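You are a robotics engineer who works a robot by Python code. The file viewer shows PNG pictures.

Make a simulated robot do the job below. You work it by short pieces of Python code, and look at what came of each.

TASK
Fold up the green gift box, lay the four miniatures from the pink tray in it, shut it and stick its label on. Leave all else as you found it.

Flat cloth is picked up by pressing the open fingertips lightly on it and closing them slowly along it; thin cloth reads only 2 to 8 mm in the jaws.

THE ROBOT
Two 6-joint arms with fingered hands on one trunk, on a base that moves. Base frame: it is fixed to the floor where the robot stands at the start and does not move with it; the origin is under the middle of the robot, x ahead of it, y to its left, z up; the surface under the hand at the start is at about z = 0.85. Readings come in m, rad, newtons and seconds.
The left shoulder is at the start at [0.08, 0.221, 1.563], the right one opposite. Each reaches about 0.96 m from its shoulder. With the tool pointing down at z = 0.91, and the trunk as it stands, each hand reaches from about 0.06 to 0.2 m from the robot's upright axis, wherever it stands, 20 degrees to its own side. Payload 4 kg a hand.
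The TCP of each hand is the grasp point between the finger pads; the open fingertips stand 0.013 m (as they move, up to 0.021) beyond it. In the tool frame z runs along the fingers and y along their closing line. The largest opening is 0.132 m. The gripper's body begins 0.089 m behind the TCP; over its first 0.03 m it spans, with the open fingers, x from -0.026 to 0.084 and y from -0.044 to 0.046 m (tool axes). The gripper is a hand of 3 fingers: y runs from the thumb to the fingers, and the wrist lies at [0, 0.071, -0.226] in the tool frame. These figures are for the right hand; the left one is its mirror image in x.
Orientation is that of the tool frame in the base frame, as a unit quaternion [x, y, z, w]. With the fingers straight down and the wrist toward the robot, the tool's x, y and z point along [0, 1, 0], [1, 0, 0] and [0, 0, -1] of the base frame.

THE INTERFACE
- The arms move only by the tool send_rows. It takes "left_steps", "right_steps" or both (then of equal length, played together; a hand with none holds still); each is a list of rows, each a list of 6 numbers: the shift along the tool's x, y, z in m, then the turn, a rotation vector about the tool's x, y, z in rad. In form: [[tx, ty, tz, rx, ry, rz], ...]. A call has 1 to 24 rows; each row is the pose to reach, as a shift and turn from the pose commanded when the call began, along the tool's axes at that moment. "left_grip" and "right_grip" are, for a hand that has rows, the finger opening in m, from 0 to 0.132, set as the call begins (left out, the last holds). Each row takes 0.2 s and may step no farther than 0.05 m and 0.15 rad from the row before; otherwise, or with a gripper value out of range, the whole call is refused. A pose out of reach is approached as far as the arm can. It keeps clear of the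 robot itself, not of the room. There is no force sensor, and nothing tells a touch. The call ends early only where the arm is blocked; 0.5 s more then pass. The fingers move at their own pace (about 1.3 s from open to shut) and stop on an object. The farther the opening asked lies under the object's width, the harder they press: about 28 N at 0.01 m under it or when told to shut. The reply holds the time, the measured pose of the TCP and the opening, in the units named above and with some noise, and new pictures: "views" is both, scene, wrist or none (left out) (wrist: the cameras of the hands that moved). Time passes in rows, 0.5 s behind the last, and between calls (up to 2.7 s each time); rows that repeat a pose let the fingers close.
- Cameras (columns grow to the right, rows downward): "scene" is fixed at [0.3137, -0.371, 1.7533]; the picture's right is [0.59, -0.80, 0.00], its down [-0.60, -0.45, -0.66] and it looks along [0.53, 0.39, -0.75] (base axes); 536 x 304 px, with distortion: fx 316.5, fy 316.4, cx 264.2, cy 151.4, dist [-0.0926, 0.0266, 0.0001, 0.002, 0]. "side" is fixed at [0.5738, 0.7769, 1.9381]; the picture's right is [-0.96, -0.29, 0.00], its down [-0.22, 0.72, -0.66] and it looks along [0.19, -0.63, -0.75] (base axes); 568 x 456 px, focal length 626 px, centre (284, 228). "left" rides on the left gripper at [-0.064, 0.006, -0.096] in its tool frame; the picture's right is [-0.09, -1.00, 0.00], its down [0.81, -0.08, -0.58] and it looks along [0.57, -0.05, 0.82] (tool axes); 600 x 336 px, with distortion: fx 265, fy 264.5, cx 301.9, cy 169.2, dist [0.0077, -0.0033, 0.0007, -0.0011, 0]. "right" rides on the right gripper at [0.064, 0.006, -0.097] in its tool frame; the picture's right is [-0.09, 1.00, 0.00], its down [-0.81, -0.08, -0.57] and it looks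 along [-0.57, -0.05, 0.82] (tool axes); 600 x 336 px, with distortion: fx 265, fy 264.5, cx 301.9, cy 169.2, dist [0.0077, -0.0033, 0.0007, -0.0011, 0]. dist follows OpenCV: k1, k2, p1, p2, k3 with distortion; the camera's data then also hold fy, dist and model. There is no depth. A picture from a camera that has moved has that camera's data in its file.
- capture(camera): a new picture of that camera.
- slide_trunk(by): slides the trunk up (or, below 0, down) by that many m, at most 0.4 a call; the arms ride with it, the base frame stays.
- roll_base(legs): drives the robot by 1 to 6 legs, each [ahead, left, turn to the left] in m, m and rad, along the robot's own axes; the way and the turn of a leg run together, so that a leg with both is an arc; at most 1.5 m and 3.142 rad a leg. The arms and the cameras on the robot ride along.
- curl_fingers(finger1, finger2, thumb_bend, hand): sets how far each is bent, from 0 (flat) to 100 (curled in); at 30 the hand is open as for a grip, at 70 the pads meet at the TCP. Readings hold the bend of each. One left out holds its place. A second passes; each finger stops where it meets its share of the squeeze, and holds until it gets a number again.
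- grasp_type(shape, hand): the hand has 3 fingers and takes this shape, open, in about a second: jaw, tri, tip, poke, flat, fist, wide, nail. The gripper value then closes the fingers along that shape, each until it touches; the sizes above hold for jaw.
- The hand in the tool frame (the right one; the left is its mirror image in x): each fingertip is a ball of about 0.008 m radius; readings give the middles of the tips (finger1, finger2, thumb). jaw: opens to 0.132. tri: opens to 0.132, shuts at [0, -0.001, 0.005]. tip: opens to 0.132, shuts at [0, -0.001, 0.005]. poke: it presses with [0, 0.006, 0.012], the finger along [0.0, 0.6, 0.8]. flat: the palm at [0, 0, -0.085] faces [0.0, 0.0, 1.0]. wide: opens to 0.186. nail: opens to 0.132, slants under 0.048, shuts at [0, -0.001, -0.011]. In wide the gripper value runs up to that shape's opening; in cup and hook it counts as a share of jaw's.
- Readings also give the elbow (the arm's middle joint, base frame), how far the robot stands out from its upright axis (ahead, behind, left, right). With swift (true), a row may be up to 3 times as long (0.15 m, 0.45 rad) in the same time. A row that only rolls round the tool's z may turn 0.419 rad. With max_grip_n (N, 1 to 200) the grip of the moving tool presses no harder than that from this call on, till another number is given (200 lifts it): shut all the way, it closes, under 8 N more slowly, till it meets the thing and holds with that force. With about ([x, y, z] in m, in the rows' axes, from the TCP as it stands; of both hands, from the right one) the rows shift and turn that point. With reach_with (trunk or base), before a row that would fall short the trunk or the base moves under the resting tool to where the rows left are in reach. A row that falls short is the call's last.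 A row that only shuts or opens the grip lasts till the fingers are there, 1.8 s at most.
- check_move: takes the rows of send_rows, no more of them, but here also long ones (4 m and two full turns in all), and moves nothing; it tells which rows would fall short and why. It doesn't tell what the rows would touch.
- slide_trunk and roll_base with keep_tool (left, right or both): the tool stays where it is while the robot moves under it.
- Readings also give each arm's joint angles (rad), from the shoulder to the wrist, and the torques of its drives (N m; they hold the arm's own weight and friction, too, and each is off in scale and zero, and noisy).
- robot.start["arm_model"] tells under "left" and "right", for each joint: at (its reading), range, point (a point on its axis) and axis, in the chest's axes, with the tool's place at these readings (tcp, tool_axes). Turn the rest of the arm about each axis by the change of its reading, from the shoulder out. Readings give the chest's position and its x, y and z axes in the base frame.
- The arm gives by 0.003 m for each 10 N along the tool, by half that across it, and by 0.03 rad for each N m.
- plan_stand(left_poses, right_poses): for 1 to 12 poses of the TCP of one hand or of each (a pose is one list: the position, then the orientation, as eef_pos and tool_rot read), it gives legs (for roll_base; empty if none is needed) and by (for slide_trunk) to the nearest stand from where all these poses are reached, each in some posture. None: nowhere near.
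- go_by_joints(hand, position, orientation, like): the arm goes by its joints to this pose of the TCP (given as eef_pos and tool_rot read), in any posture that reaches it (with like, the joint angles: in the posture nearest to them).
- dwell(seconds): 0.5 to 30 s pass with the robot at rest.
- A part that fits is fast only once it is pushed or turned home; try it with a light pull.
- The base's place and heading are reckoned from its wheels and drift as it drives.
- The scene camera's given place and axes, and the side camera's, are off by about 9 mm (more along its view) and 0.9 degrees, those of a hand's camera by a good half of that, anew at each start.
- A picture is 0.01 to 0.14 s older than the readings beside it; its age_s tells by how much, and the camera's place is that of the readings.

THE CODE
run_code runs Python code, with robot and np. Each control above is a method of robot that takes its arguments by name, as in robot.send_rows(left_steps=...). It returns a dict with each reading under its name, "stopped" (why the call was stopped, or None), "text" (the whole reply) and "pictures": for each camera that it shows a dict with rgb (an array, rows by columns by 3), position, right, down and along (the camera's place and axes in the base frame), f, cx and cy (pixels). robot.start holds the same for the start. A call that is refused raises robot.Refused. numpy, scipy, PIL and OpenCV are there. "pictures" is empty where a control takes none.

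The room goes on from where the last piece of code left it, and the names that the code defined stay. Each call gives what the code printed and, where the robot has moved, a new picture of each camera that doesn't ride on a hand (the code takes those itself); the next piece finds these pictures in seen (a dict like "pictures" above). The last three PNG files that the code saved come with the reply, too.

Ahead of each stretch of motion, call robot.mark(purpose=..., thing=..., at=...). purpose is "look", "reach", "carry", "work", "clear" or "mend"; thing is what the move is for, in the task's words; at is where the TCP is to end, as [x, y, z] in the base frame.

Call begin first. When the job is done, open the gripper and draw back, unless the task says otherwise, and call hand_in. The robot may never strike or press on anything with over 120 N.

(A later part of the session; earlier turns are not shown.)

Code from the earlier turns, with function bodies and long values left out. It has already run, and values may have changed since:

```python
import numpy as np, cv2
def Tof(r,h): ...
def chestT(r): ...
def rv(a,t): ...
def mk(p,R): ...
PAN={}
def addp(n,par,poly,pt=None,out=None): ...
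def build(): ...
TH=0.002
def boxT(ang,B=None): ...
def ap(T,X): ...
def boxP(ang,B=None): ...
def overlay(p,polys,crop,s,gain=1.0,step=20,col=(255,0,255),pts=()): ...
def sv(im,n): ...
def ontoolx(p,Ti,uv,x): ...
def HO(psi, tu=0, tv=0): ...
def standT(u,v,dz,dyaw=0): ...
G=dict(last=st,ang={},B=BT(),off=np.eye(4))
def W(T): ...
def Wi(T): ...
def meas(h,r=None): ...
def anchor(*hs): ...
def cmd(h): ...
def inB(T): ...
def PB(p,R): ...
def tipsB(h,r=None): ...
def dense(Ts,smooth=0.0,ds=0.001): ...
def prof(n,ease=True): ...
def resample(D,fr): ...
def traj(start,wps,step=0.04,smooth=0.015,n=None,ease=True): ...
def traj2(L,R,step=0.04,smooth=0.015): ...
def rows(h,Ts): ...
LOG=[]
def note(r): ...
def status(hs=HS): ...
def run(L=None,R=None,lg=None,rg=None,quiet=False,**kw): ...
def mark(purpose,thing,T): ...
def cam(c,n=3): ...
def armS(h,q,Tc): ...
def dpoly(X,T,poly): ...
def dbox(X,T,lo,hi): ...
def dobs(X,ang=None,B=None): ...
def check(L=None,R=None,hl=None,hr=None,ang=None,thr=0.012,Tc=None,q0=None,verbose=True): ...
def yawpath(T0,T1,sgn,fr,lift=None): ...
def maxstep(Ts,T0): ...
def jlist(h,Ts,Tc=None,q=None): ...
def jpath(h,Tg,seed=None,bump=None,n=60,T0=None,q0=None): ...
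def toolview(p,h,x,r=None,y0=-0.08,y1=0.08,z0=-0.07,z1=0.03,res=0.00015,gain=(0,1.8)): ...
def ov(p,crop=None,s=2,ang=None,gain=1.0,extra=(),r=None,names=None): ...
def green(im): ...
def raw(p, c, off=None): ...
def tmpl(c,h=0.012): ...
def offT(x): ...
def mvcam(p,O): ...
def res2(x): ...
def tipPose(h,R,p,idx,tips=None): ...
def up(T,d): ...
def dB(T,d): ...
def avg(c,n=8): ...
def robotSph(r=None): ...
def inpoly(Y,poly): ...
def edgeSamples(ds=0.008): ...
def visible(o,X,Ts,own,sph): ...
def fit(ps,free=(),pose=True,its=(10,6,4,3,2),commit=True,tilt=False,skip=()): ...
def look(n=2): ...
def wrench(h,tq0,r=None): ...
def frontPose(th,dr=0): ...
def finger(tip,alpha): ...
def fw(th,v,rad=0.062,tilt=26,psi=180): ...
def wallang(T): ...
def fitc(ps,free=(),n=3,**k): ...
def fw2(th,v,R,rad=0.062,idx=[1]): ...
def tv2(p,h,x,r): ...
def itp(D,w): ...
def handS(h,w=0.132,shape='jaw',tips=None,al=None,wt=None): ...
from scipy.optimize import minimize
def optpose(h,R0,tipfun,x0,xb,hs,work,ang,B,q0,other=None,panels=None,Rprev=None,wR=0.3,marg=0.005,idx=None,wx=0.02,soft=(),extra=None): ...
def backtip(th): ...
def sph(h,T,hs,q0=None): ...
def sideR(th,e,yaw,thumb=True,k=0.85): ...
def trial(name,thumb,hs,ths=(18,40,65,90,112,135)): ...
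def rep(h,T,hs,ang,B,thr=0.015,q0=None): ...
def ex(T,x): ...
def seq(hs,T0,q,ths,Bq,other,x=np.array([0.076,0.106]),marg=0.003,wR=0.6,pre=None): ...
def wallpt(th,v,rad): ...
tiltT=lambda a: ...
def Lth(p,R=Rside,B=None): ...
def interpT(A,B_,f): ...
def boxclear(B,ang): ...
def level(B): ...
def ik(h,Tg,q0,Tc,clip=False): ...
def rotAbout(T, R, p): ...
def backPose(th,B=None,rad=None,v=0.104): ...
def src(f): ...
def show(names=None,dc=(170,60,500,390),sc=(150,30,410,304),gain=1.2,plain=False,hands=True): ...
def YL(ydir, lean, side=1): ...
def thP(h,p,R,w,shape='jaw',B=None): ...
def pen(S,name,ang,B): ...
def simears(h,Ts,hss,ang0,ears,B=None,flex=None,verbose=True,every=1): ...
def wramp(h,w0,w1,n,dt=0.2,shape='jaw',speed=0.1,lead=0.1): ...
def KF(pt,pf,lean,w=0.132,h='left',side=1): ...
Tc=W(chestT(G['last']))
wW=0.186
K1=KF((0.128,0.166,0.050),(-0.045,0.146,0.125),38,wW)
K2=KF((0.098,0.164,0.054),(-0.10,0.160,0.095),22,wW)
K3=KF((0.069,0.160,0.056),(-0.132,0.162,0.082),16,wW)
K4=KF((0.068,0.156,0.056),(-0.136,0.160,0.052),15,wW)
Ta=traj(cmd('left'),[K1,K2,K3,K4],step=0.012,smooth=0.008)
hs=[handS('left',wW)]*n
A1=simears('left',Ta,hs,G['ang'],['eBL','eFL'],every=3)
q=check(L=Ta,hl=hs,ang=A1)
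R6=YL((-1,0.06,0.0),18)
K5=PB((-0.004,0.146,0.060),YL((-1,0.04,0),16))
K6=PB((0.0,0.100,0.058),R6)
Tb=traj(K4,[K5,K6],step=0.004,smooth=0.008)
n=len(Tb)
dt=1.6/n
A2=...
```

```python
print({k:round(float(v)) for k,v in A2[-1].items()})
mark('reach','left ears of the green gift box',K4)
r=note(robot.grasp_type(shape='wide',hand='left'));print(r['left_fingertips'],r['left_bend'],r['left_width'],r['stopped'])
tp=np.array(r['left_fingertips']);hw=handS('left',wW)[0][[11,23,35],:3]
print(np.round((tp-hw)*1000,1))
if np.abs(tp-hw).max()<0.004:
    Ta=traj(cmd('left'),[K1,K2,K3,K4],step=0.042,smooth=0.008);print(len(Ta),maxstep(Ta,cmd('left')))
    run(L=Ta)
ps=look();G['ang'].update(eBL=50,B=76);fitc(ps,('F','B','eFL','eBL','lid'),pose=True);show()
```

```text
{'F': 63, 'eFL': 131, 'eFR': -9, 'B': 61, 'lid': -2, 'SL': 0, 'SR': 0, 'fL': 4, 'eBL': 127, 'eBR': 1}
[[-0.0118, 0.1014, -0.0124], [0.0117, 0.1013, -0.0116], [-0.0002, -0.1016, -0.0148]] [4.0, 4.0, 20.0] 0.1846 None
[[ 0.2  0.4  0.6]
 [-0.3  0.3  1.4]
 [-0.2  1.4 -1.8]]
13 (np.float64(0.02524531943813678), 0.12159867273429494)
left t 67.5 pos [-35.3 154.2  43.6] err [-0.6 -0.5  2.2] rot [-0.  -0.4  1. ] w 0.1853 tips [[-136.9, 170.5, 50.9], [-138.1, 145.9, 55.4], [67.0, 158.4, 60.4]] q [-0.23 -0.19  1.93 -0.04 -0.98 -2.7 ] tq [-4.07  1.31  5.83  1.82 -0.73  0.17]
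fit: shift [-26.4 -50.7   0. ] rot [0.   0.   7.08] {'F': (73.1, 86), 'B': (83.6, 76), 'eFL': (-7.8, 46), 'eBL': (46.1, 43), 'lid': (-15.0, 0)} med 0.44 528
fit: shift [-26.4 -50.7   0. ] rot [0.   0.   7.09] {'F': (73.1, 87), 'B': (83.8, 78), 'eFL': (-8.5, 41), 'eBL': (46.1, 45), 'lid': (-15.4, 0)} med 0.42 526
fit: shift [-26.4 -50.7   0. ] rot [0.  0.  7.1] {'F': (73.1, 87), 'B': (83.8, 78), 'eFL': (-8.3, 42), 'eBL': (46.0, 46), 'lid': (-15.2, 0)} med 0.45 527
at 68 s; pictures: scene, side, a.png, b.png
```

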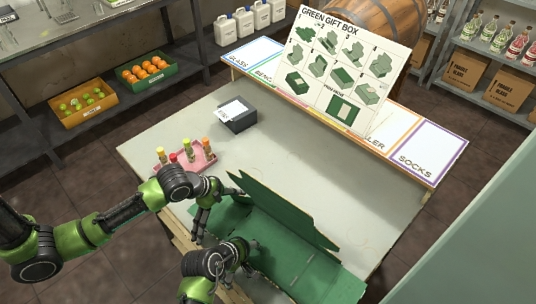

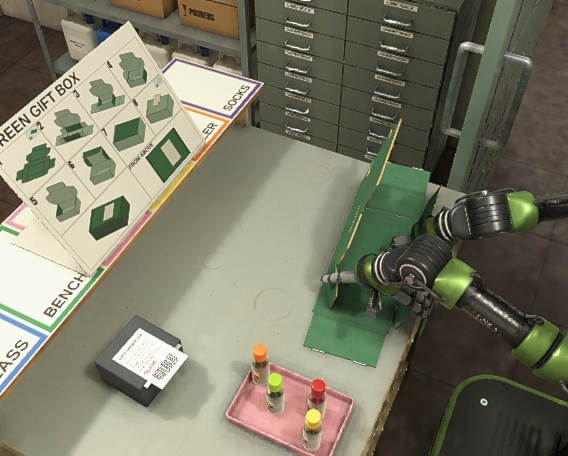

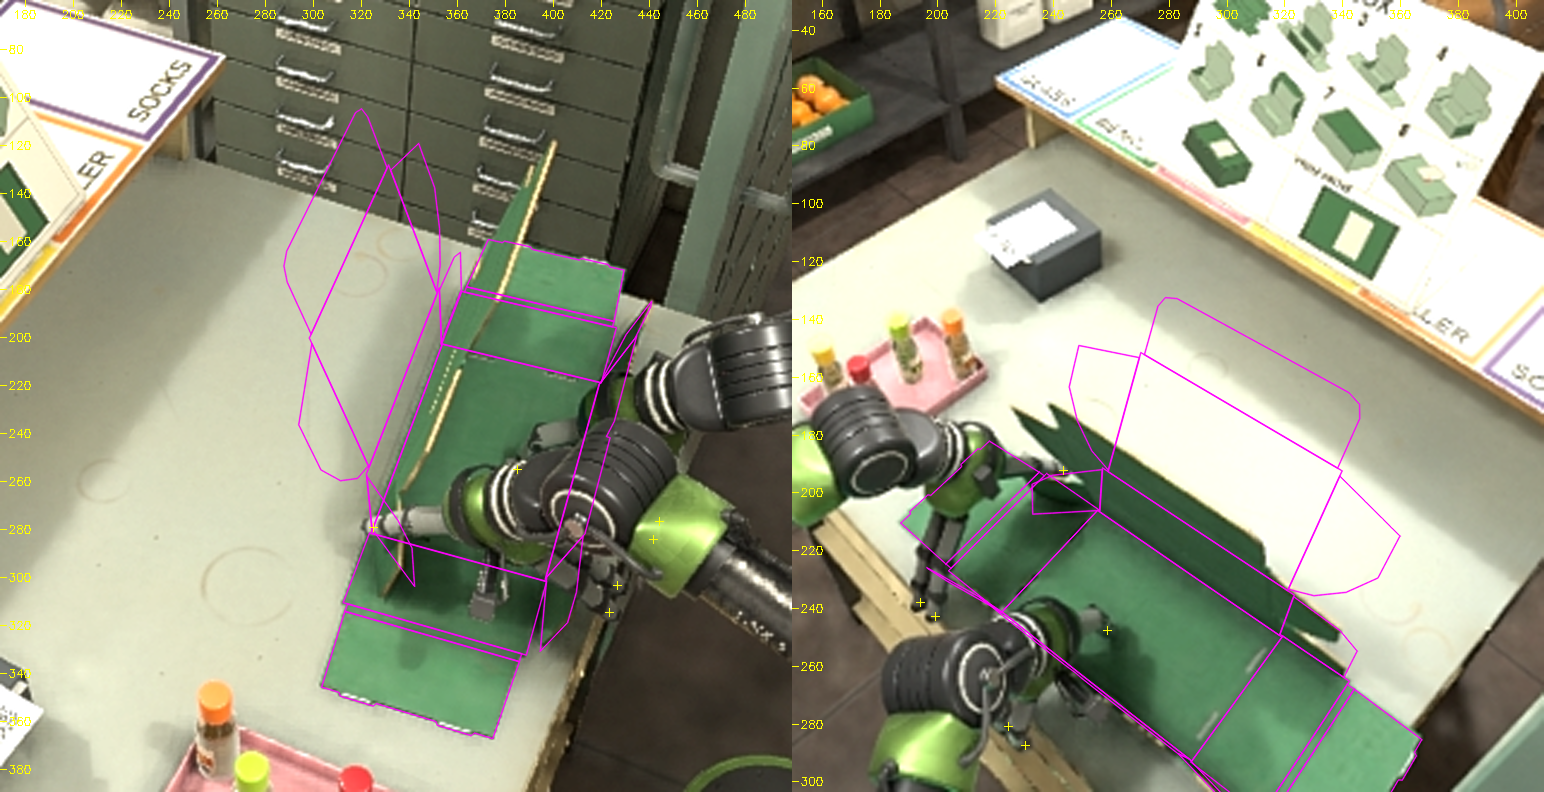

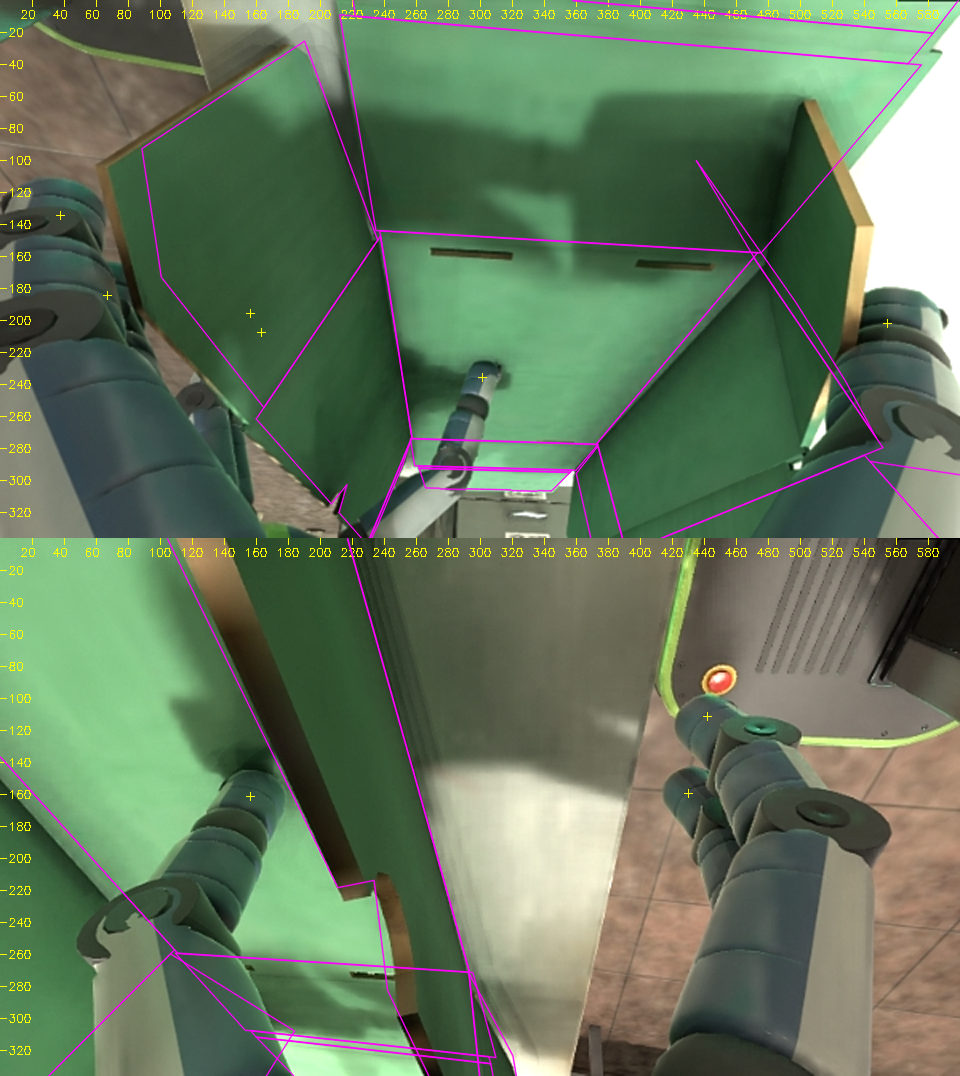

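```python
G['ang'].update(eBL=8,B=106,lid=0,fL=0)
fitc(ps,('F','B','eFL','eBL','lid','eBR','fL','fR','tuck'),pose=True,n=4);show()
```

```text
fit: shift [-26.1 -52.7   0. ] rot [0.   0.   7.14] {'F': (72.9, 86), 'B': (104.9, 77), 'eFL': (-7.9, 35), 'eBL': (7.1, 34), 'lid': (0.7, 0), 'eBR': (1.2, 61), 'fL': (-1.1, 50), 'fR': (0.8, 47), 'tuck': (-3.1, 74)} med 0.39 676
fit: shift [-26.1 -53.1   0. ] rot [0.   0.   7.14] {'F': (72.9, 86), 'B': (104.3, 76), 'eFL': (-7.2, 40), 'eBL': (9.0, 34), 'lid': (1.5, 0), 'eBR': (1.4, 61), 'fL': (-0.7, 48), 'fR': (1.2, 48), 'tuck': (-3.2, 74)} med 0.38 677
fit: shift [-26.1 -51.1   0. ] rot [0.   0.   7.12] {'F': (72.9, 85), 'B': (104.5, 79), 'eFL': (-8.7, 40), 'eBL': (18.6, 50), 'lid': (1.1, 0), 'eBR': (1.5, 63), 'fL': (-1.0, 49), 'fR': (1.2, 47), 'tuck': (-3.0, 74)} med 0.4 697
fit: shift [-26.  -52.6   0. ] rot [0.   0.   7.13] {'F': (72.9, 86), 'B': (103.1, 78), 'eFL': (-7.9, 36), 'eBL': (19.8, 53), 'lid': (2.5, 0), 'eBR': (1.8, 62), 'fL': (1.1, 49), 'fR': (3.4, 50), 'tuck': (-1.5, 75)} med 0.4 698
at 68 s; pictures: a.png, b.png
```

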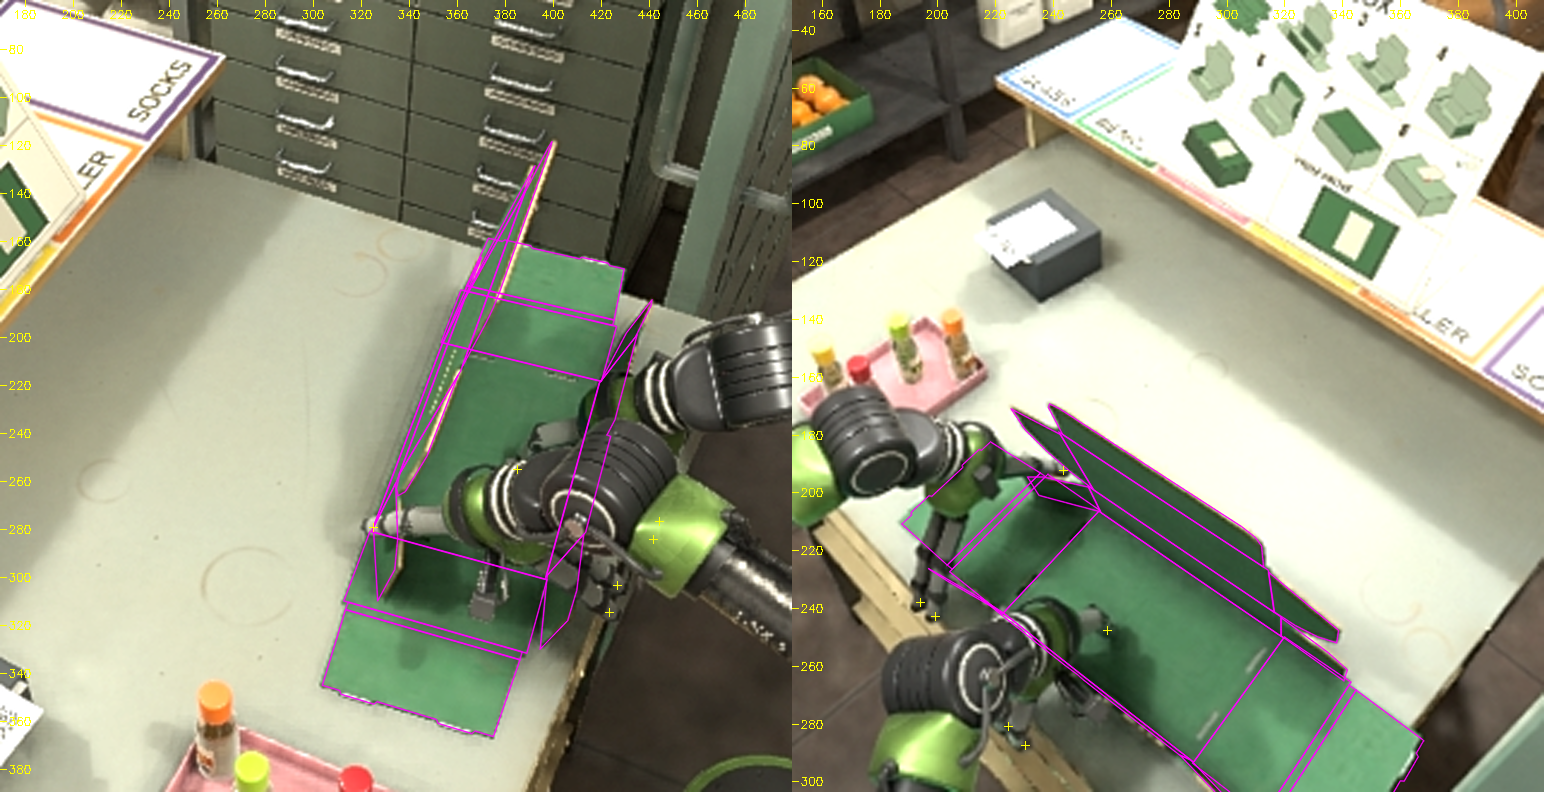

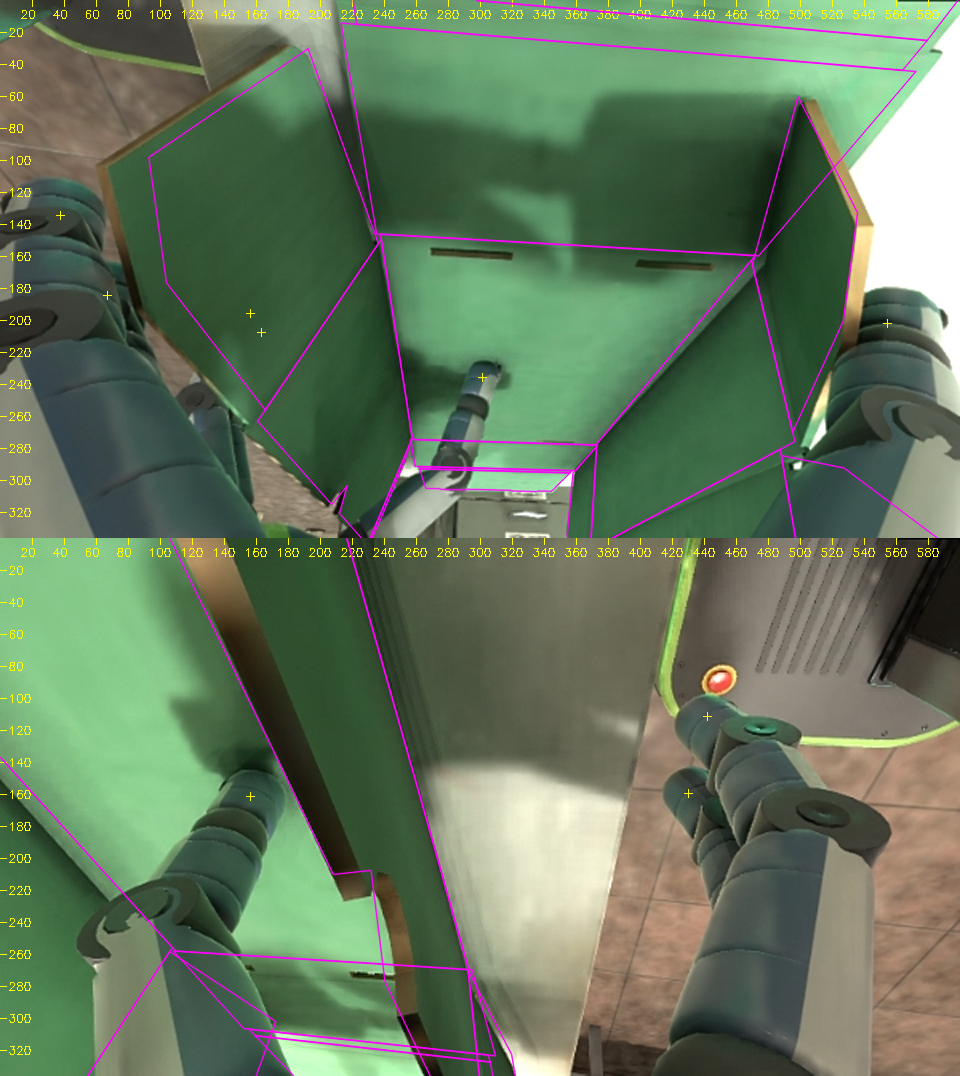

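```python
CL={'F':.238,'B':.238,'lid':.223,'tuck':.214,'fL':.144,'fR':.144,'SL':.16,'SR':.16,'TL':.152,'TR':.152,'IL':.152,'IR':.152,'eFL':.073,'eFR':.073,'eBL':.073,'eBR':.073}
def _area(P):
    x,y=P.T;x2,y2=np.roll(x,-1),np.roll(y,-1);c=x*y2-x2*y;A=c.sum()/2;return abs(A),np.array([((x+x2)*c).sum()/(6*A),((y+y2)*c).sum()/(6*A),0])
AREA={n:_area(p['poly']) for n,p in PAN.items()};RHO=1.0/sum(a for a,_ in AREA.values())
_AX={n:(np.cross([*p['out'],0.],[0,0,1.]),np.r_[p['pt'],0]) for n,p in PAN.items() if p['par']}
def chain(names):
    s=set()
    for n in names:
        while n: s.add(n);n=PAN[n]['par']
    return [n for n in PAN if n in s]
def boxTf(ang,names):
    Ts={}
    for n in names:
        if n=='base': Ts[n]=mk([0,0,TH/2],np.eye(3));continue
        ax,c=_AX[n];R=rv(ax,np.radians(ang.get(n,0)));Ts[n]=Ts[PAN[n]['par']]@mk(c-R@c,R)
    return Ts
def Ecr(n,x,mx,Mp=1.0):
    M=Mp*CL[n];m=max(mx,8.);rest=0.5*mx;k=M/(m-rest);d=x-rest;lim=m-rest
    return np.radians(0.5*k*d*d if abs(d)<=lim else 0.5*k*lim*lim+M*(abs(d)-lim))
def qsim(SS,ang0,mx0,free,touch,grav=(),floor=(),pairs=(),kc=4000,verbose=1,stop=146,lab=None):
    # SS: list of sphere arrays in the box frame
    ang=dict(ang0);mx=dict(mx0);out=[];names=chain(list(free)+list(touch)+list(grav)+list(floor)+[x for p in pairs for x in p])
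    EP={}
    for a,b in pairs:
        P=PAN[a]['poly'];EP[a]=np.vstack([np.linspace(P[i],P[(i+1)%len(P)],max(2,int(np.linalg.norm(P[i]-P[(i+1)%len(P)])/0.008)),endpoint=False) for i in range(len(P))]);EP[a]=np.c_[EP[a],np.zeros(len(EP[a]))]
    for i,S in enumerate(SS):
        Ts=boxTf(ang,names);near={n:S[dpoly(S[:,:3],Ts[n],PAN[n]['poly'])-S[:,3]<0.03] for n in touch}
        def E(x):
            a=dict(ang);a.update(zip(free,x));Ts=boxTf(a,names)
            e=sum(Ecr(n,a[n],mx.get(n,0))+0.01*max(a[n]-stop,0)**2 for n in free)
            for n in grav: e+=RHO*AREA[n][0]*ap(Ts[n],AREA[n][1])[2]
            for n in floor: e+=0.5*kc*(np.maximum((0.002 if n[0]=='e' else 0.001)-ap(Ts[n],np.c_[PAN[n]['poly'],np.zeros(len(PAN[n]['poly']))])[:,2],0)**2).sum()
            for n,s in near.items():
                if len(s): e+=0.5*kc*np.maximum(s[:,3]-dpoly(s[:,:3],Ts[n],PAN[n]['poly']),0).max()**2
            for a_,b_ in pairs: e+=0.5*kc*np.maximum(TH/2-dpoly(ap(Ts[a_],EP[a_]),Ts[b_],PAN[b_]['poly']),0).max()**2
            return e*1000
        x=np.array([ang.get(n,0) for n in free],float)
        for rep_ in range(6):
            r=minimize(E,x,method='L-BFGS-B',bounds=[(v-3,v+3) for v in x],options=dict(maxiter=25,eps=1e-3));dx=np.abs(r.x-x).max();x=r.x
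            if dx<2.9: break
        ang.update(zip(free,x))
        for n in free: mx[n]=max(mx.get(n,0),ang[n])
        out.append(dict(ang))
        if verbose and (i%verbose==0 or i==len(SS)-1):
            Ts=boxTf(ang,names);c=[]
            for n in touch:
                d=dpoly(S[:,:3],Ts[n],PAN[n]['poly'])-S[:,3];j=d.argmin()
                if d[j]<0.0002:
                    Y=ap(np.linalg.inv(Ts[n]),S[j,:3])*1000;c.append('%s:s%d(%.0f,%.0f,%.0f) %.1fN'%(n,j,*Y,-d[j]*kc))
            print(i,' '.join('%s %.0f'%(n,ang[n]) for n in free),'|',' '.join(c))
    return out,mx
def SB(T,hs,B=None): return np.c_[ap(np.linalg.inv(G['B'] if B is None else B)@T,hs[0][:,:3]),hs[0][:,3]]
def curS(h):
    r=G['last'];return SB(meas(h),handS(h,r[h+'_width'],r[h+'_shape'],tips=r[h+'_fingertips']))
G['ang'].update(lid=0,tuck=0,fL=0,fR=0,eBR=0,B=104.5,eBL=16)
G['B']=level(G['B'])
MX={'F':146,'B':140,'eBL':16,'eFL':-16}
# replay of the move just made, as a test of the model
Td=traj(LOGT if False else W(Tof(LOG[-2],'left')),[K1,K2,K3,K4],step=0.005,smooth=0.008)
SS=[SB(T,handS('left',wW)) for T in Td[40:]]
o,m=qsim(SS,{**G['ang'],'B':69,'eBL':0},{'B':140},['B','eBL'],['eBL','B','fL','lid'],grav=['B','lid','tuck','fL','fR','eBL','eBR'],floor=['eBL'],verbose=5)
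```

```text
0 B 61 eBL -0 | 
5 B 61 eBL -0 | 
10 B 61 eBL -0 | 
15 B 65 eBL 1 | eBL:s32(156,177,-7) 0.2N
20 B 70 eBL 3 | eBL:s32(154,176,-8) 0.3N
25 B 74 eBL 4 | eBL:s32(153,175,-9) 0.5N
30 B 80 eBL 5 | eBL:s31(157,176,-7) 0.9N
35 B 85 eBL 6 | eBL:s31(156,174,-8) 1.0N
40 B 95 eBL 7 | eBL:s31(157,171,-7) 1.4N
45 B 105 eBL 8 | eBL:s32(153,166,-9) 1.5N
50 B 109 eBL 8 | eBL:s32(154,164,-9) 1.6N
55 B 111 eBL 7 | eBL:s32(154,162,-9) 1.8N
56 B 111 eBL 7 | eBL:s32(154,162,-9) 1.8N
at 68 s; pictures: none, as the robot has not moved
```

```python
anchor('left')
wG=0.085
def KG(pt,pf,lean,w=wG): return KF(pt,pf,lean,w)
P1=KG((0.074,0.180,0.036),(-0.028,0.150,0.050),26)
P2=KG((0.050,0.170,0.034),(-0.050,0.146,0.046),26)
P3=KG((0.042,0.140,0.038),(-0.058,0.132,0.046),24)
P4=KG((0.050,0.088,0.048),(-0.050,0.097,0.050),18)
def timed(T0,Tr,w0,w1,h='left',shape='jaw',lag=0.33,glag=0.1,sub=5,speed=0.1,tail=0.5):
    # poses and hand shapes against time for one call
    Ts=[T0]+list(Tr);o=[];hs=[];t=0;N=len(Tr)
    while t<0.2*N+tail:
        t+=0.2/sub;s=np.clip((t-lag+0.1)/0.2,0,N-1e-6);o.append(interpT(Ts[int(s)],Ts[int(s)+1],s-int(s)))
        hs.append(handS(h,w0+np.sign(w1-w0)*min(abs(w1-w0),speed*max(t-glag,0)),shape))
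    return o,hs
Tr=traj(cmd('left'),[P1],n=5,ease=False,smooth=0)+traj(P1,[P2,P3,P4],n=8,smooth=0.008)
print(maxstep(Tr,cmd('left')))
SR_=curS('right')
gB=['B','lid','tuck','fL','fR','eBL','eBR']
def trygather(Tr,**k):
    Td,hd=timed(cmd('left'),Tr,wW,wG,**k);SS=[SB(T,x) for T,x in zip(Td,hd)]
    o1,_=qsim(SS,G['ang'],MX,['B','eBL'],['eBL','B','fL','lid'],grav=gB,floor=['eBL'],verbose=5)
    o2,_=qsim([np.vstack([s,SR_]) for s in SS],G['ang'],MX,['F','eFL'],['eFL','F'],floor=['eFL'],verbose=5)
    A=[{**a,'F':b['F'],'eFL':b['eFL']} for a,b in zip(o1,o2)]
    check(L=Td,hl=hd,ang=A);return A
A=trygather(Tr)
```

```text
(np.float64(0.01700261536275888), 0.07814620281870731)
0 B 108 eBL 10 | eBL:s32(157,163,-7) 2.6N
5 B 112 eBL 11 | eBL:s32(154,162,-8) 6.5N fL:s37(271,190,26) 1.1N
10 B 110 eBL 12 | eBL:s31(152,170,-9) 5.5N fL:s37(264,199,20) 0.9N
15 B 93 eBL 29 | eBL:s31(141,178,-10) 1.2N
20 B 82 eBL 30 | eBL:s31(135,185,-10) 1.0N
25 B 76 eBL 28 | eBL:s31(132,190,-10) 0.9N
30 B 71 eBL 23 | eBL:s31(131,194,-10) 0.5N
35 B 74 eBL 32 | eBL:s35(107,180,-9) 1.2N
40 B 68 eBL 50 | eBL:s35(99,179,-9) 1.2N
45 B 67 eBL 62 | eBL:s35(98,174,-9) 1.3N
50 B 64 eBL 75 | eBL:s35(97,171,-9) 1.4N
55 B 61 eBL 92 | eBL:s35(97,168,-9) 1.5N
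60 B 58 eBL 110 | eBL:s35(98,169,-9) 1.5N
65 B 55 eBL 125 | eBL:s35(99,174,-9) 1.3N
70 B 55 eBL 130 | eBL:s35(100,178,-9) 1.2N
75 B 55 eBL 130 | eBL:s35(100,178,-9) 1.2N
77 B 55 eBL 130 | eBL:s35(100,178,-9) 1.2N
0 F 73 eFL -8 | 
5 F 73 eFL -0 | 
10 F 84 eFL 4 | eFL:s18(-160,154,-6) 1.4N F:s75(-164,23,9) 0.4N
15 F 84 eFL 37 | eFL:s19(-147,149,-10) 2.4N F:s75(-164,23,9) 1.5N
20 F 84 eFL 66 | eFL:s23(-124,150,-8) 2.4N F:s75(-164,23,9) 0.1N
25 F 76 eFL 77 | eFL:s23(-117,177,-9) 1.3N
30 F 75 eFL 80 | eFL:s23(-114,193,-9) 1.0N
35 F 75 eFL 80 | eFL:s23(-116,180,-9) 1.2N
40 F 75 eFL 83 | eFL:s23(-118,163,-9) 1.6N
45 F 73 eFL 91 | eFL:s23(-117,159,-9) 1.8N
50 F 69 eFL 101 | eFL:s23(-116,157,-9) 1.9N
55 F 65 eFL 113 | eFL:s23(-114,160,-9) 1.8N
60 F 64 eFL 124 | eFL:s23(-113,166,-9) 1.6N
65 F 64 eFL 131 | eFL:s23(-113,173,-9) 1.4N
70 F 64 eFL 134 | eFL:s23(-113,176,-9) 1.3N
75 F 64 eFL 134 | eFL:s23(-113,176,-9) 1.3N
77 F 64 eFL 134 | eFL:s23(-113,176,-9) 1.3N
n 78 jointmargin {'left': (0.3, 5, 77), 'right': (0.58, 5, 0)} maxdq {'left': 0.01, 'right': 0.0} qend {'left': [-0.3, -0.0, 1.77, 0.03, -1.03, -2.7], 'right': [-0.62, -0.21, 1.8, -0.49, -0.93, -2.42]}
   r th-table -11@0 ; r th-F -8@14 ; r th-base -7@0 ; l th-eBL -2@6 ; l f2-eFL -1@11 ; l body-fL -0@6 ; l f1-eFL -0@10 ; r body-F -0@9 ; l th-fL 3@4 ; r cam-F 8@56 ; r f2-F 11@65 ; l f2-F 11@15 ; r f1-F 12@65 ; LR - 46@70,f2,th
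at 68 s; pictures: none, as the robot has not moved
```

```python
P1=KG((0.074,0.168,0.036),(-0.028,0.138,0.050),26)
P2=KG((0.054,0.158,0.035),(-0.046,0.138,0.046),26)
P3=KG((0.046,0.134,0.038),(-0.054,0.128,0.046),24)
P4=KG((0.051,0.088,0.047),(-0.049,0.097,0.050),18)
T0=cmd('left')
Tr=[interpT(T0,P1,f) for f in(0.3,0.6,0.85,1.0)]+traj(P1,[P2,P3,P4],n=8,smooth=0.008)
print(maxstep(Tr,cmd('left')))
A=trygather(Tr,glag=0.1)
A=trygather(Tr,glag=0.35,speed=0.08)
```

```text
(np.float64(0.018015002335464513), 0.11721930422806058)
0 B 108 eBL 10 | eBL:s32(157,163,-7) 2.6N
5 B 112 eBL 11 | eBL:s32(154,162,-8) 6.3N fL:s37(271,190,26) 1.0N
10 B 107 eBL 12 | eBL:s31(149,170,-10) 2.6N
15 B 94 eBL 18 | eBL:s30(147,178,-10) 1.2N
20 B 85 eBL 17 | eBL:s30(143,183,-10) 0.9N
25 B 81 eBL 18 | eBL:s35(112,169,-9) 1.4N
30 B 78 eBL 33 | eBL:s35(110,167,-9) 1.5N
35 B 71 eBL 52 | eBL:s35(103,168,-9) 1.5N
40 B 68 eBL 65 | eBL:s35(101,166,-9) 1.5N
45 B 64 eBL 79 | eBL:s35(98,166,-9) 1.6N
50 B 61 eBL 96 | eBL:s35(97,165,-9) 1.6N
55 B 57 eBL 113 | eBL:s35(98,167,-9) 1.5N
60 B 55 eBL 126 | eBL:s35(99,173,-9) 1.4N
65 B 55 eBL 131 | eBL:s35(100,176,-9) 1.3N
70 B 55 eBL 131 | eBL:s35(100,176,-9) 1.3N
72 B 55 eBL 131 | eBL:s35(100,176,-9) 1.3N
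0 F 73 eFL -8 | 
5 F 73 eFL -0 | 
10 F 84 eFL 16 | eFL:s19(-153,145,-10) 2.8N F:s75(-164,23,8) 2.6N
15 F 84 eFL 79 | eFL:s23(-126,136,-8) 4.3N F:s75(-164,23,9) 0.1N
20 F 73 eFL 90 | eFL:s23(-117,169,-9) 1.4N
25 F 73 eFL 90 | eFL:s23(-113,188,-9) 1.0N
30 F 73 eFL 89 | eFL:s23(-113,182,-9) 1.1N
35 F 73 eFL 91 | eFL:s23(-115,169,-9) 1.5N
40 F 71 eFL 97 | eFL:s23(-115,164,-9) 1.6N
45 F 68 eFL 104 | eFL:s23(-114,161,-9) 1.7N
50 F 66 eFL 114 | eFL:s23(-113,163,-9) 1.7N
55 F 64 eFL 123 | eFL:s23(-113,168,-9) 1.5N
60 F 64 eFL 131 | eFL:s23(-113,174,-9) 1.3N
65 F 64 eFL 134 | eFL:s23(-113,177,-9) 1.3N
70 F 64 eFL 134 | eFL:s23(-113,177,-9) 1.3N
72 F 64 eFL 134 | eFL:s23(-113,177,-9) 1.3N
n 73 jointmargin {'left': (0.3, 5, 72), 'right': (0.58, 5, 0)} maxdq {'left': 0.02, 'right': 0.0} qend {'left': [-0.29, 0.01, 1.76, 0.03, -1.04, -2.71], 'right': [-0.62, -0.21, 1.8, -0.49, -0.93, -2.42]}
   r th-table -11@0 ; r th-F -8@12 ; r th-base -7@0 ; l th-eBL -2@5 ; l f2-eFL -1@14 ; l f1-eFL -0@9 ; l body-fL -0@5 ; r body-F -0@8 ; l th-fL 3@4 ; l f2-F 5@13 ; r cam-F 8@53 ; r f2-F 11@65 ; LR - 46@65,f2,th
0 B 108 eBL 10 | eBL:s32(157,163,-7) 2.6N
5 B 107 eBL 10 | eBL:s32(156,163,-8) 2.5N
10 B 96 eBL 15 | eBL:s31(154,174,-9) 1.3N
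15 B 88 eBL 14 | eBL:s30(152,183,-7) 1.3N
20 B 82 eBL 13 | eBL:s30(146,186,-9) 0.8N
25 B 79 eBL 13 | eBL:s30(142,186,-10) 0.7N
30 B 87 eBL 15 | eBL:s30(142,181,-10) 1.0N
35 B 85 eBL 39 | eBL:s35(111,162,-9) 0.8N
40 B 68 eBL 65 | eBL:s35(101,166,-9) 1.5N
45 B 64 eBL 79 | eBL:s35(98,166,-9) 1.6N
50 B 61 eBL 96 | eBL:s35(97,165,-9) 1.6N
55 B 57 eBL 113 | eBL:s35(98,167,-9) 1.5N
60 B 55 eBL 126 | eBL:s35(99,173,-9) 1.4N
65 B 55 eBL 131 | eBL:s35(100,176,-9) 1.3N
70 B 55 eBL 131 | eBL:s35(100,176,-9) 1.3N
72 B 55 eBL 131 | eBL:s35(100,176,-9) 1.3N
0 F 73 eFL -8 | 
5 F 73 eFL -0 | 
10 F 80 eFL 2 | eFL:s7(-154,171,-10) 0.4N
15 F 84 eFL 52 | eFL:s20(-153,141,-9) 3.3N F:s75(-164,23,9) 1.9N
20 F 71 eFL 93 | eFL:s23(-127,156,-9) 2.0N
25 F 71 eFL 96 | eFL:s23(-119,171,-9) 1.4N
30 F 72 eFL 94 | eFL:s23(-118,169,-9) 1.4N
35 F 72 eFL 93 | eFL:s23(-117,163,-9) 1.6N
40 F 71 eFL 97 | eFL:s23(-115,164,-9) 1.6N
45 F 68 eFL 104 | eFL:s23(-114,161,-9) 1.7N
50 F 66 eFL 114 | eFL:s23(-113,163,-9) 1.7N
55 F 64 eFL 123 | eFL:s23(-113,168,-9) 1.5N
60 F 64 eFL 131 | eFL:s23(-113,174,-9) 1.3N
65 F 64 eFL 134 | eFL:s23(-113,177,-9) 1.3N
70 F 64 eFL 134 | eFL:s23(-113,177,-9) 1.3N
72 F 64 eFL 134 | eFL:s23(-113,177,-9) 1.3N
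n 73 jointmargin {'left': (0.3, 5, 72), 'right': (0.58, 5, 0)} maxdq {'left': 0.02, 'right': 0.0} qend {'left': [-0.29, 0.01, 1.76, 0.03, -1.04, -2.71], 'right': [-0.62, -0.21, 1.8, -0.49, -0.93, -2.42]}
   r th-table -11@0 ; r th-F -8@15 ; r th-base -7@0 ; l f2-eFL -2@16 ; l th-eBL -1@0 ; l f1-eFL -0@11 ; r body-F 0@10 ; l f2-F 3@15 ; l th-fL 8@0 ; r cam-F 8@53 ; r f2-F 11@65 ; LR - 46@65,f2,th
at 68 s; pictures: none, as the robot has not moved
```

```python
P1=KG((0.071,0.168,0.036),(-0.031,0.136,0.050),26)
P2=KG((0.054,0.158,0.037),(-0.046,0.138,0.047),26)
P3=KG((0.046,0.134,0.042),(-0.054,0.128,0.048),24)
P4=KG((0.051,0.088,0.051),(-0.049,0.097,0.052),18)
Tr=[interpT(T0,P1,f) for f in(0.3,0.6,0.85,1.0)]+traj(P1,[P2,P3,P4],n=8,smooth=0.008)
mark('work','left ears of the green gift box',P4)
run(L=Tr,lg=wG)
ps=look();G['ang'].update(eBL=132,B=60,eFL=134,F=65);fitc(ps,('F','B','eFL','eBL','lid'),pose=True);show()
```

```text
left t 70.6 pos [-7.7 97.  50.6] err [-7.6  3.1 -4.7] rot [-0.2  0.2 -2.6] w 0.1228 tips [[-76.9, 115.6, 43.1], [-79.4, 93.8, 50.5], [60.3, 86.9, 45.7]] q [-0.29 -0.04  1.8   0.07 -1.02 -2.76] tq [-3.64 15.1  10.    2.09  3.94  1.7 ]
fit: shift [-22.7 -56.9   0. ] rot [0.   0.   2.56] {'F': (66.9, 47), 'B': (60.8, 63), 'eFL': (154.0, 23), 'eBL': (129.0, 67), 'lid': (-1.0, 0)} med 0.37 628
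fit: shift [-22.9 -57.    0. ] rot [0.   0.   2.37] {'F': (67.0, 46), 'B': (61.5, 59), 'eFL': (158.8, 23), 'eBL': (133.4, 68), 'lid': (-2.0, 0)} med 0.31 619
fit: shift [-22.9 -56.9   0. ] rot [0.   0.   2.36] {'F': (67.0, 46), 'B': (61.4, 60), 'eFL': (158.8, 24), 'eBL': (133.4, 68), 'lid': (-1.9, 0)} med 0.32 620
at 71 s; pictures: scene, side, a.png, b.png
```

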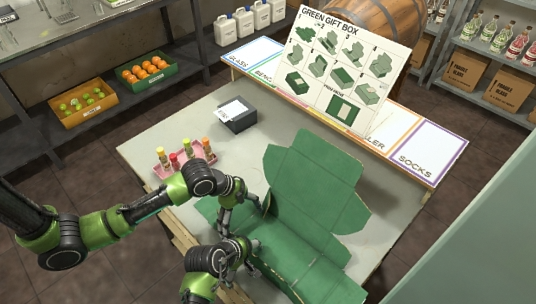

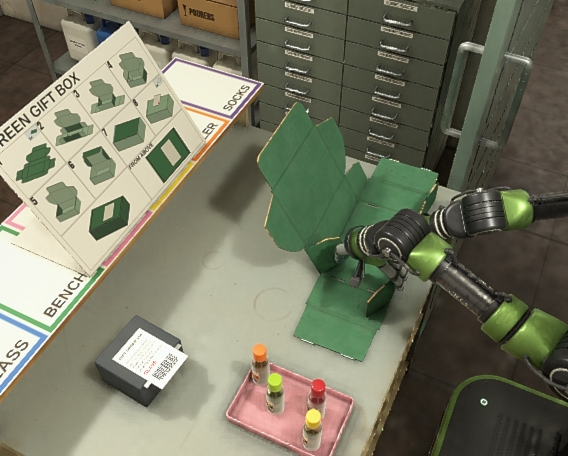

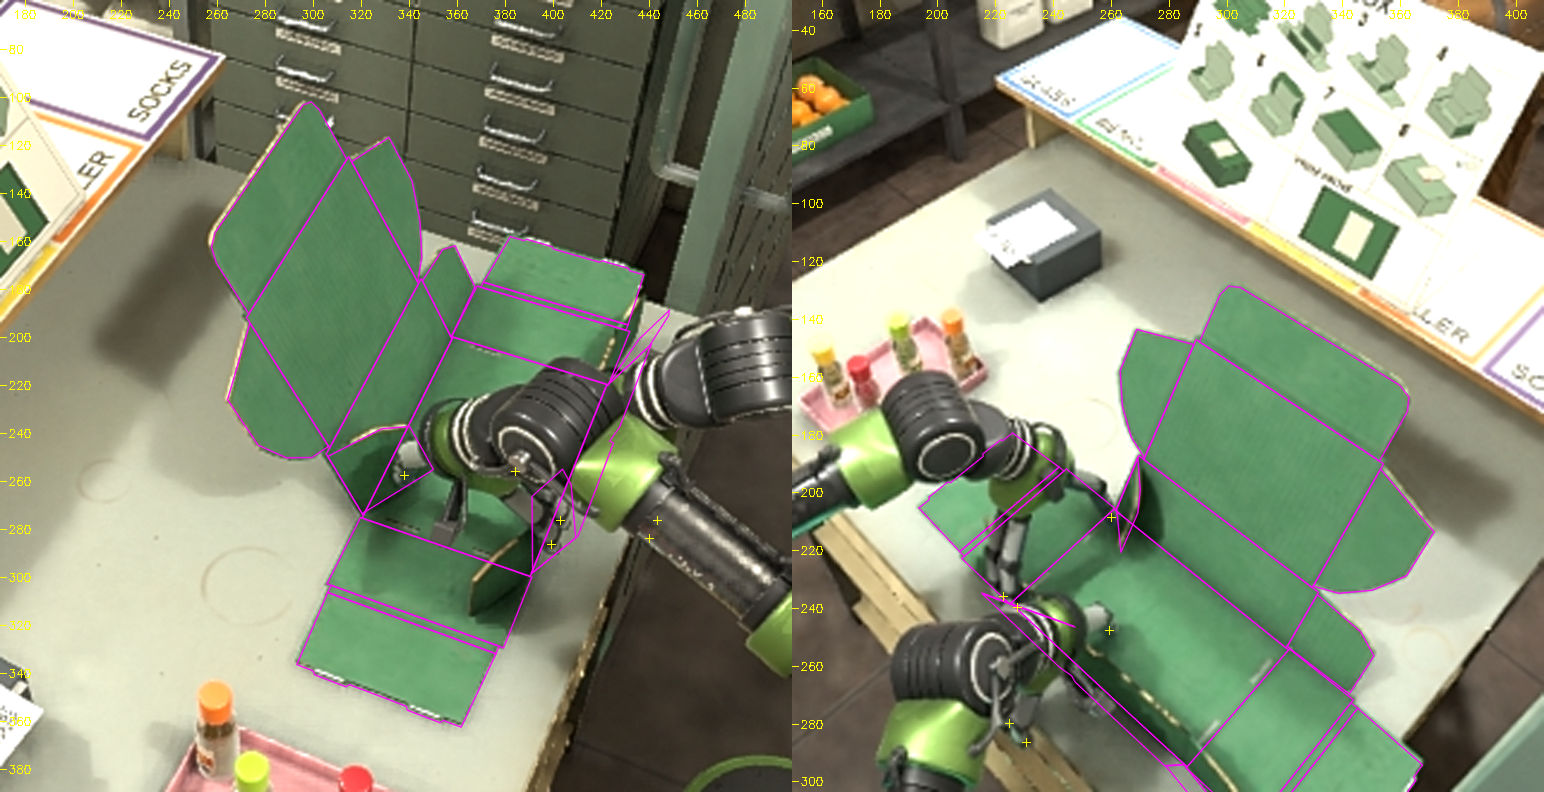

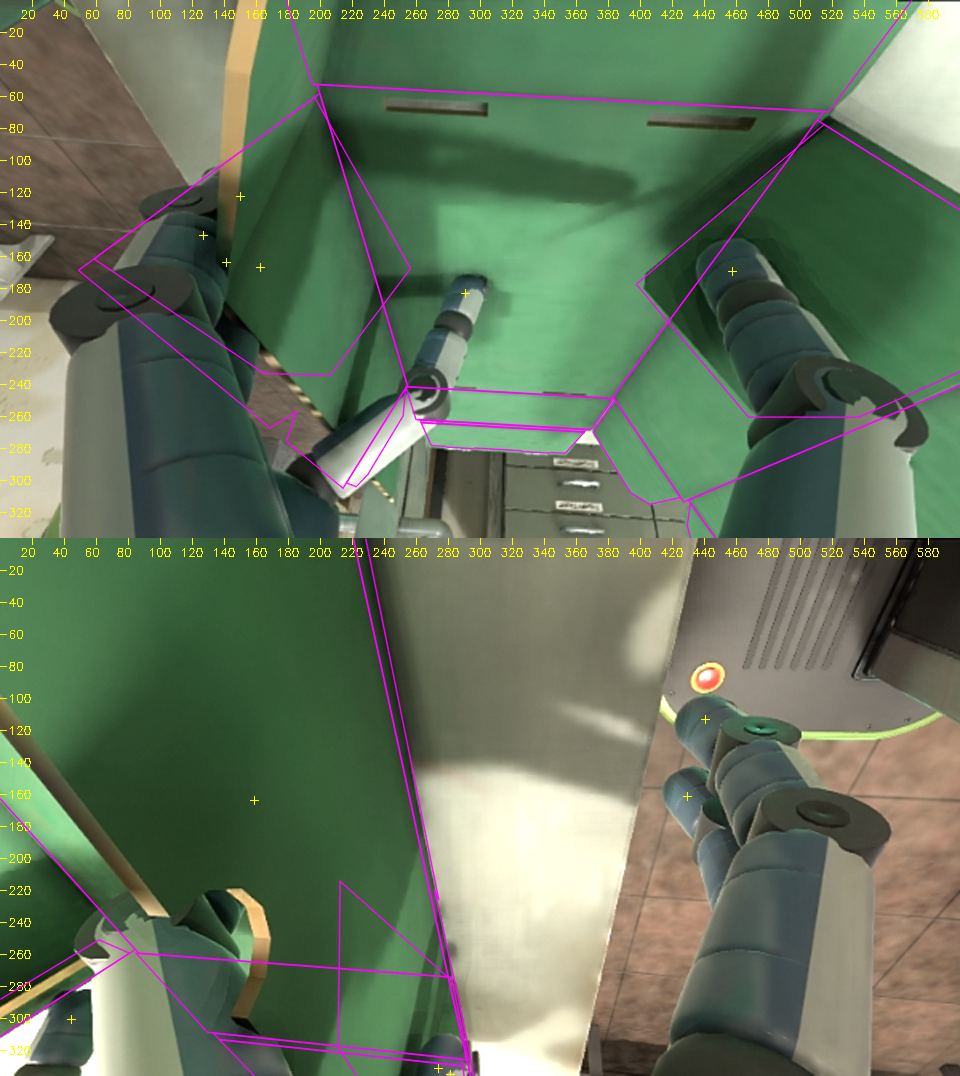

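```python
G['ang'].update(F=108,eFL=25,eFR=-8)
fitc(ps,('F','B','eFL','eBL','lid','eFR'),pose=True,n=4);show()
status()
rep('left',meas('left'),handS('left',0.12,tips=G['last']['left_fingertips']),G['ang'],G['B'])
rep('right',meas('right'),handS('right',0.118,'nail',tips=G['last']['right_fingertips']),G['ang'],G['B'])
print(G['last']['left_bend'],G['last']['left_fingertips'],G['last']['right_bend'],G['last']['right_fingertips'])
```

```text
fit: shift [-22.9 -57.    0. ] rot [0.   0.   2.37] {'F': (104.1, 69), 'B': (61.4, 52), 'eFL': (19.5, 43), 'eBL': (133.5, 68), 'lid': (-1.9, 0), 'eFR': (-10.2, 27)} med 0.31 678
fit: shift [-22.9 -56.9   0. ] rot [0.   0.   2.35] {'F': (102.6, 73), 'B': (61.4, 51), 'eFL': (20.9, 37), 'eBL': (133.4, 68), 'lid': (-1.9, 0), 'eFR': (-10.8, 31)} med 0.33 677
fit: shift [-22.9 -56.9   0. ] rot [0.   0.   2.36] {'F': (99.7, 80), 'B': (61.4, 51), 'eFL': (21.0, 33), 'eBL': (133.5, 67), 'lid': (-1.9, 0), 'eFR': (-9.0, 28)} med 0.32 676
fit: shift [-22.8 -56.8   0. ] rot [0.   0.   2.37] {'F': (92.2, 78), 'B': (61.5, 59), 'eFL': (25.0, 37), 'eBL': (133.5, 67), 'lid': (-2.0, 0), 'eFR': (-7.9, 39)} med 0.33 699
left t 70.6 pos [-18.7 100.4  50.6] err [-7.9  2.5 -4.7] rot [-0.2  0.2 -2.6] w 0.1228 tips [[-89.3, 113.2, 43.1], [-90.0, 91.2, 50.5], [49.9, 96.0, 45.7]] q [-0.29 -0.04  1.8   0.07 -1.02 -2.76] tq [-3.64 15.1  10.    2.09  3.94  1.7 ]
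right t 70.6 pos [-98.8  21.3   3.5] err [ 6.5  1.2 10.2] rot [ 0.3 -1.7 -0.7] w 0.1169 tips [[-164.3, 7.6, -12.5], [-163.6, 32.0, -10.3], [-32.2, 22.3, 9.0]] q [-0.63 -0.22  1.84 -0.52 -0.93 -2.39] tq [-5.06 -7.21 -4.16  4.13 -2.24  0.31]
  q [-0.29 -0.02  1.78  0.07 -1.02 -2.76] m 0.24 e 0.0 f1-eFL -4; f2-F -4; th-eBL 6; f1-table 35;
  q [-0.62 -0.22  1.83 -0.52 -0.92 -2.4 ] m 0.6 e 0.0 th-F -6; th-base -1; th-table 1;
[32.0, 32.0, 34.0] [[-0.0114, 0.071, 0.0051], [0.0118, 0.0707, 0.005], [-0.0004, -0.0688, 0.0041]] [34.0, 35.0, 35.0] [[0.0126, 0.0673, 0.0064], [-0.0118, 0.0659, 0.0046], [0.0001, -0.0667, 0.004]]
at 71 s; pictures: a.png, b.png
```

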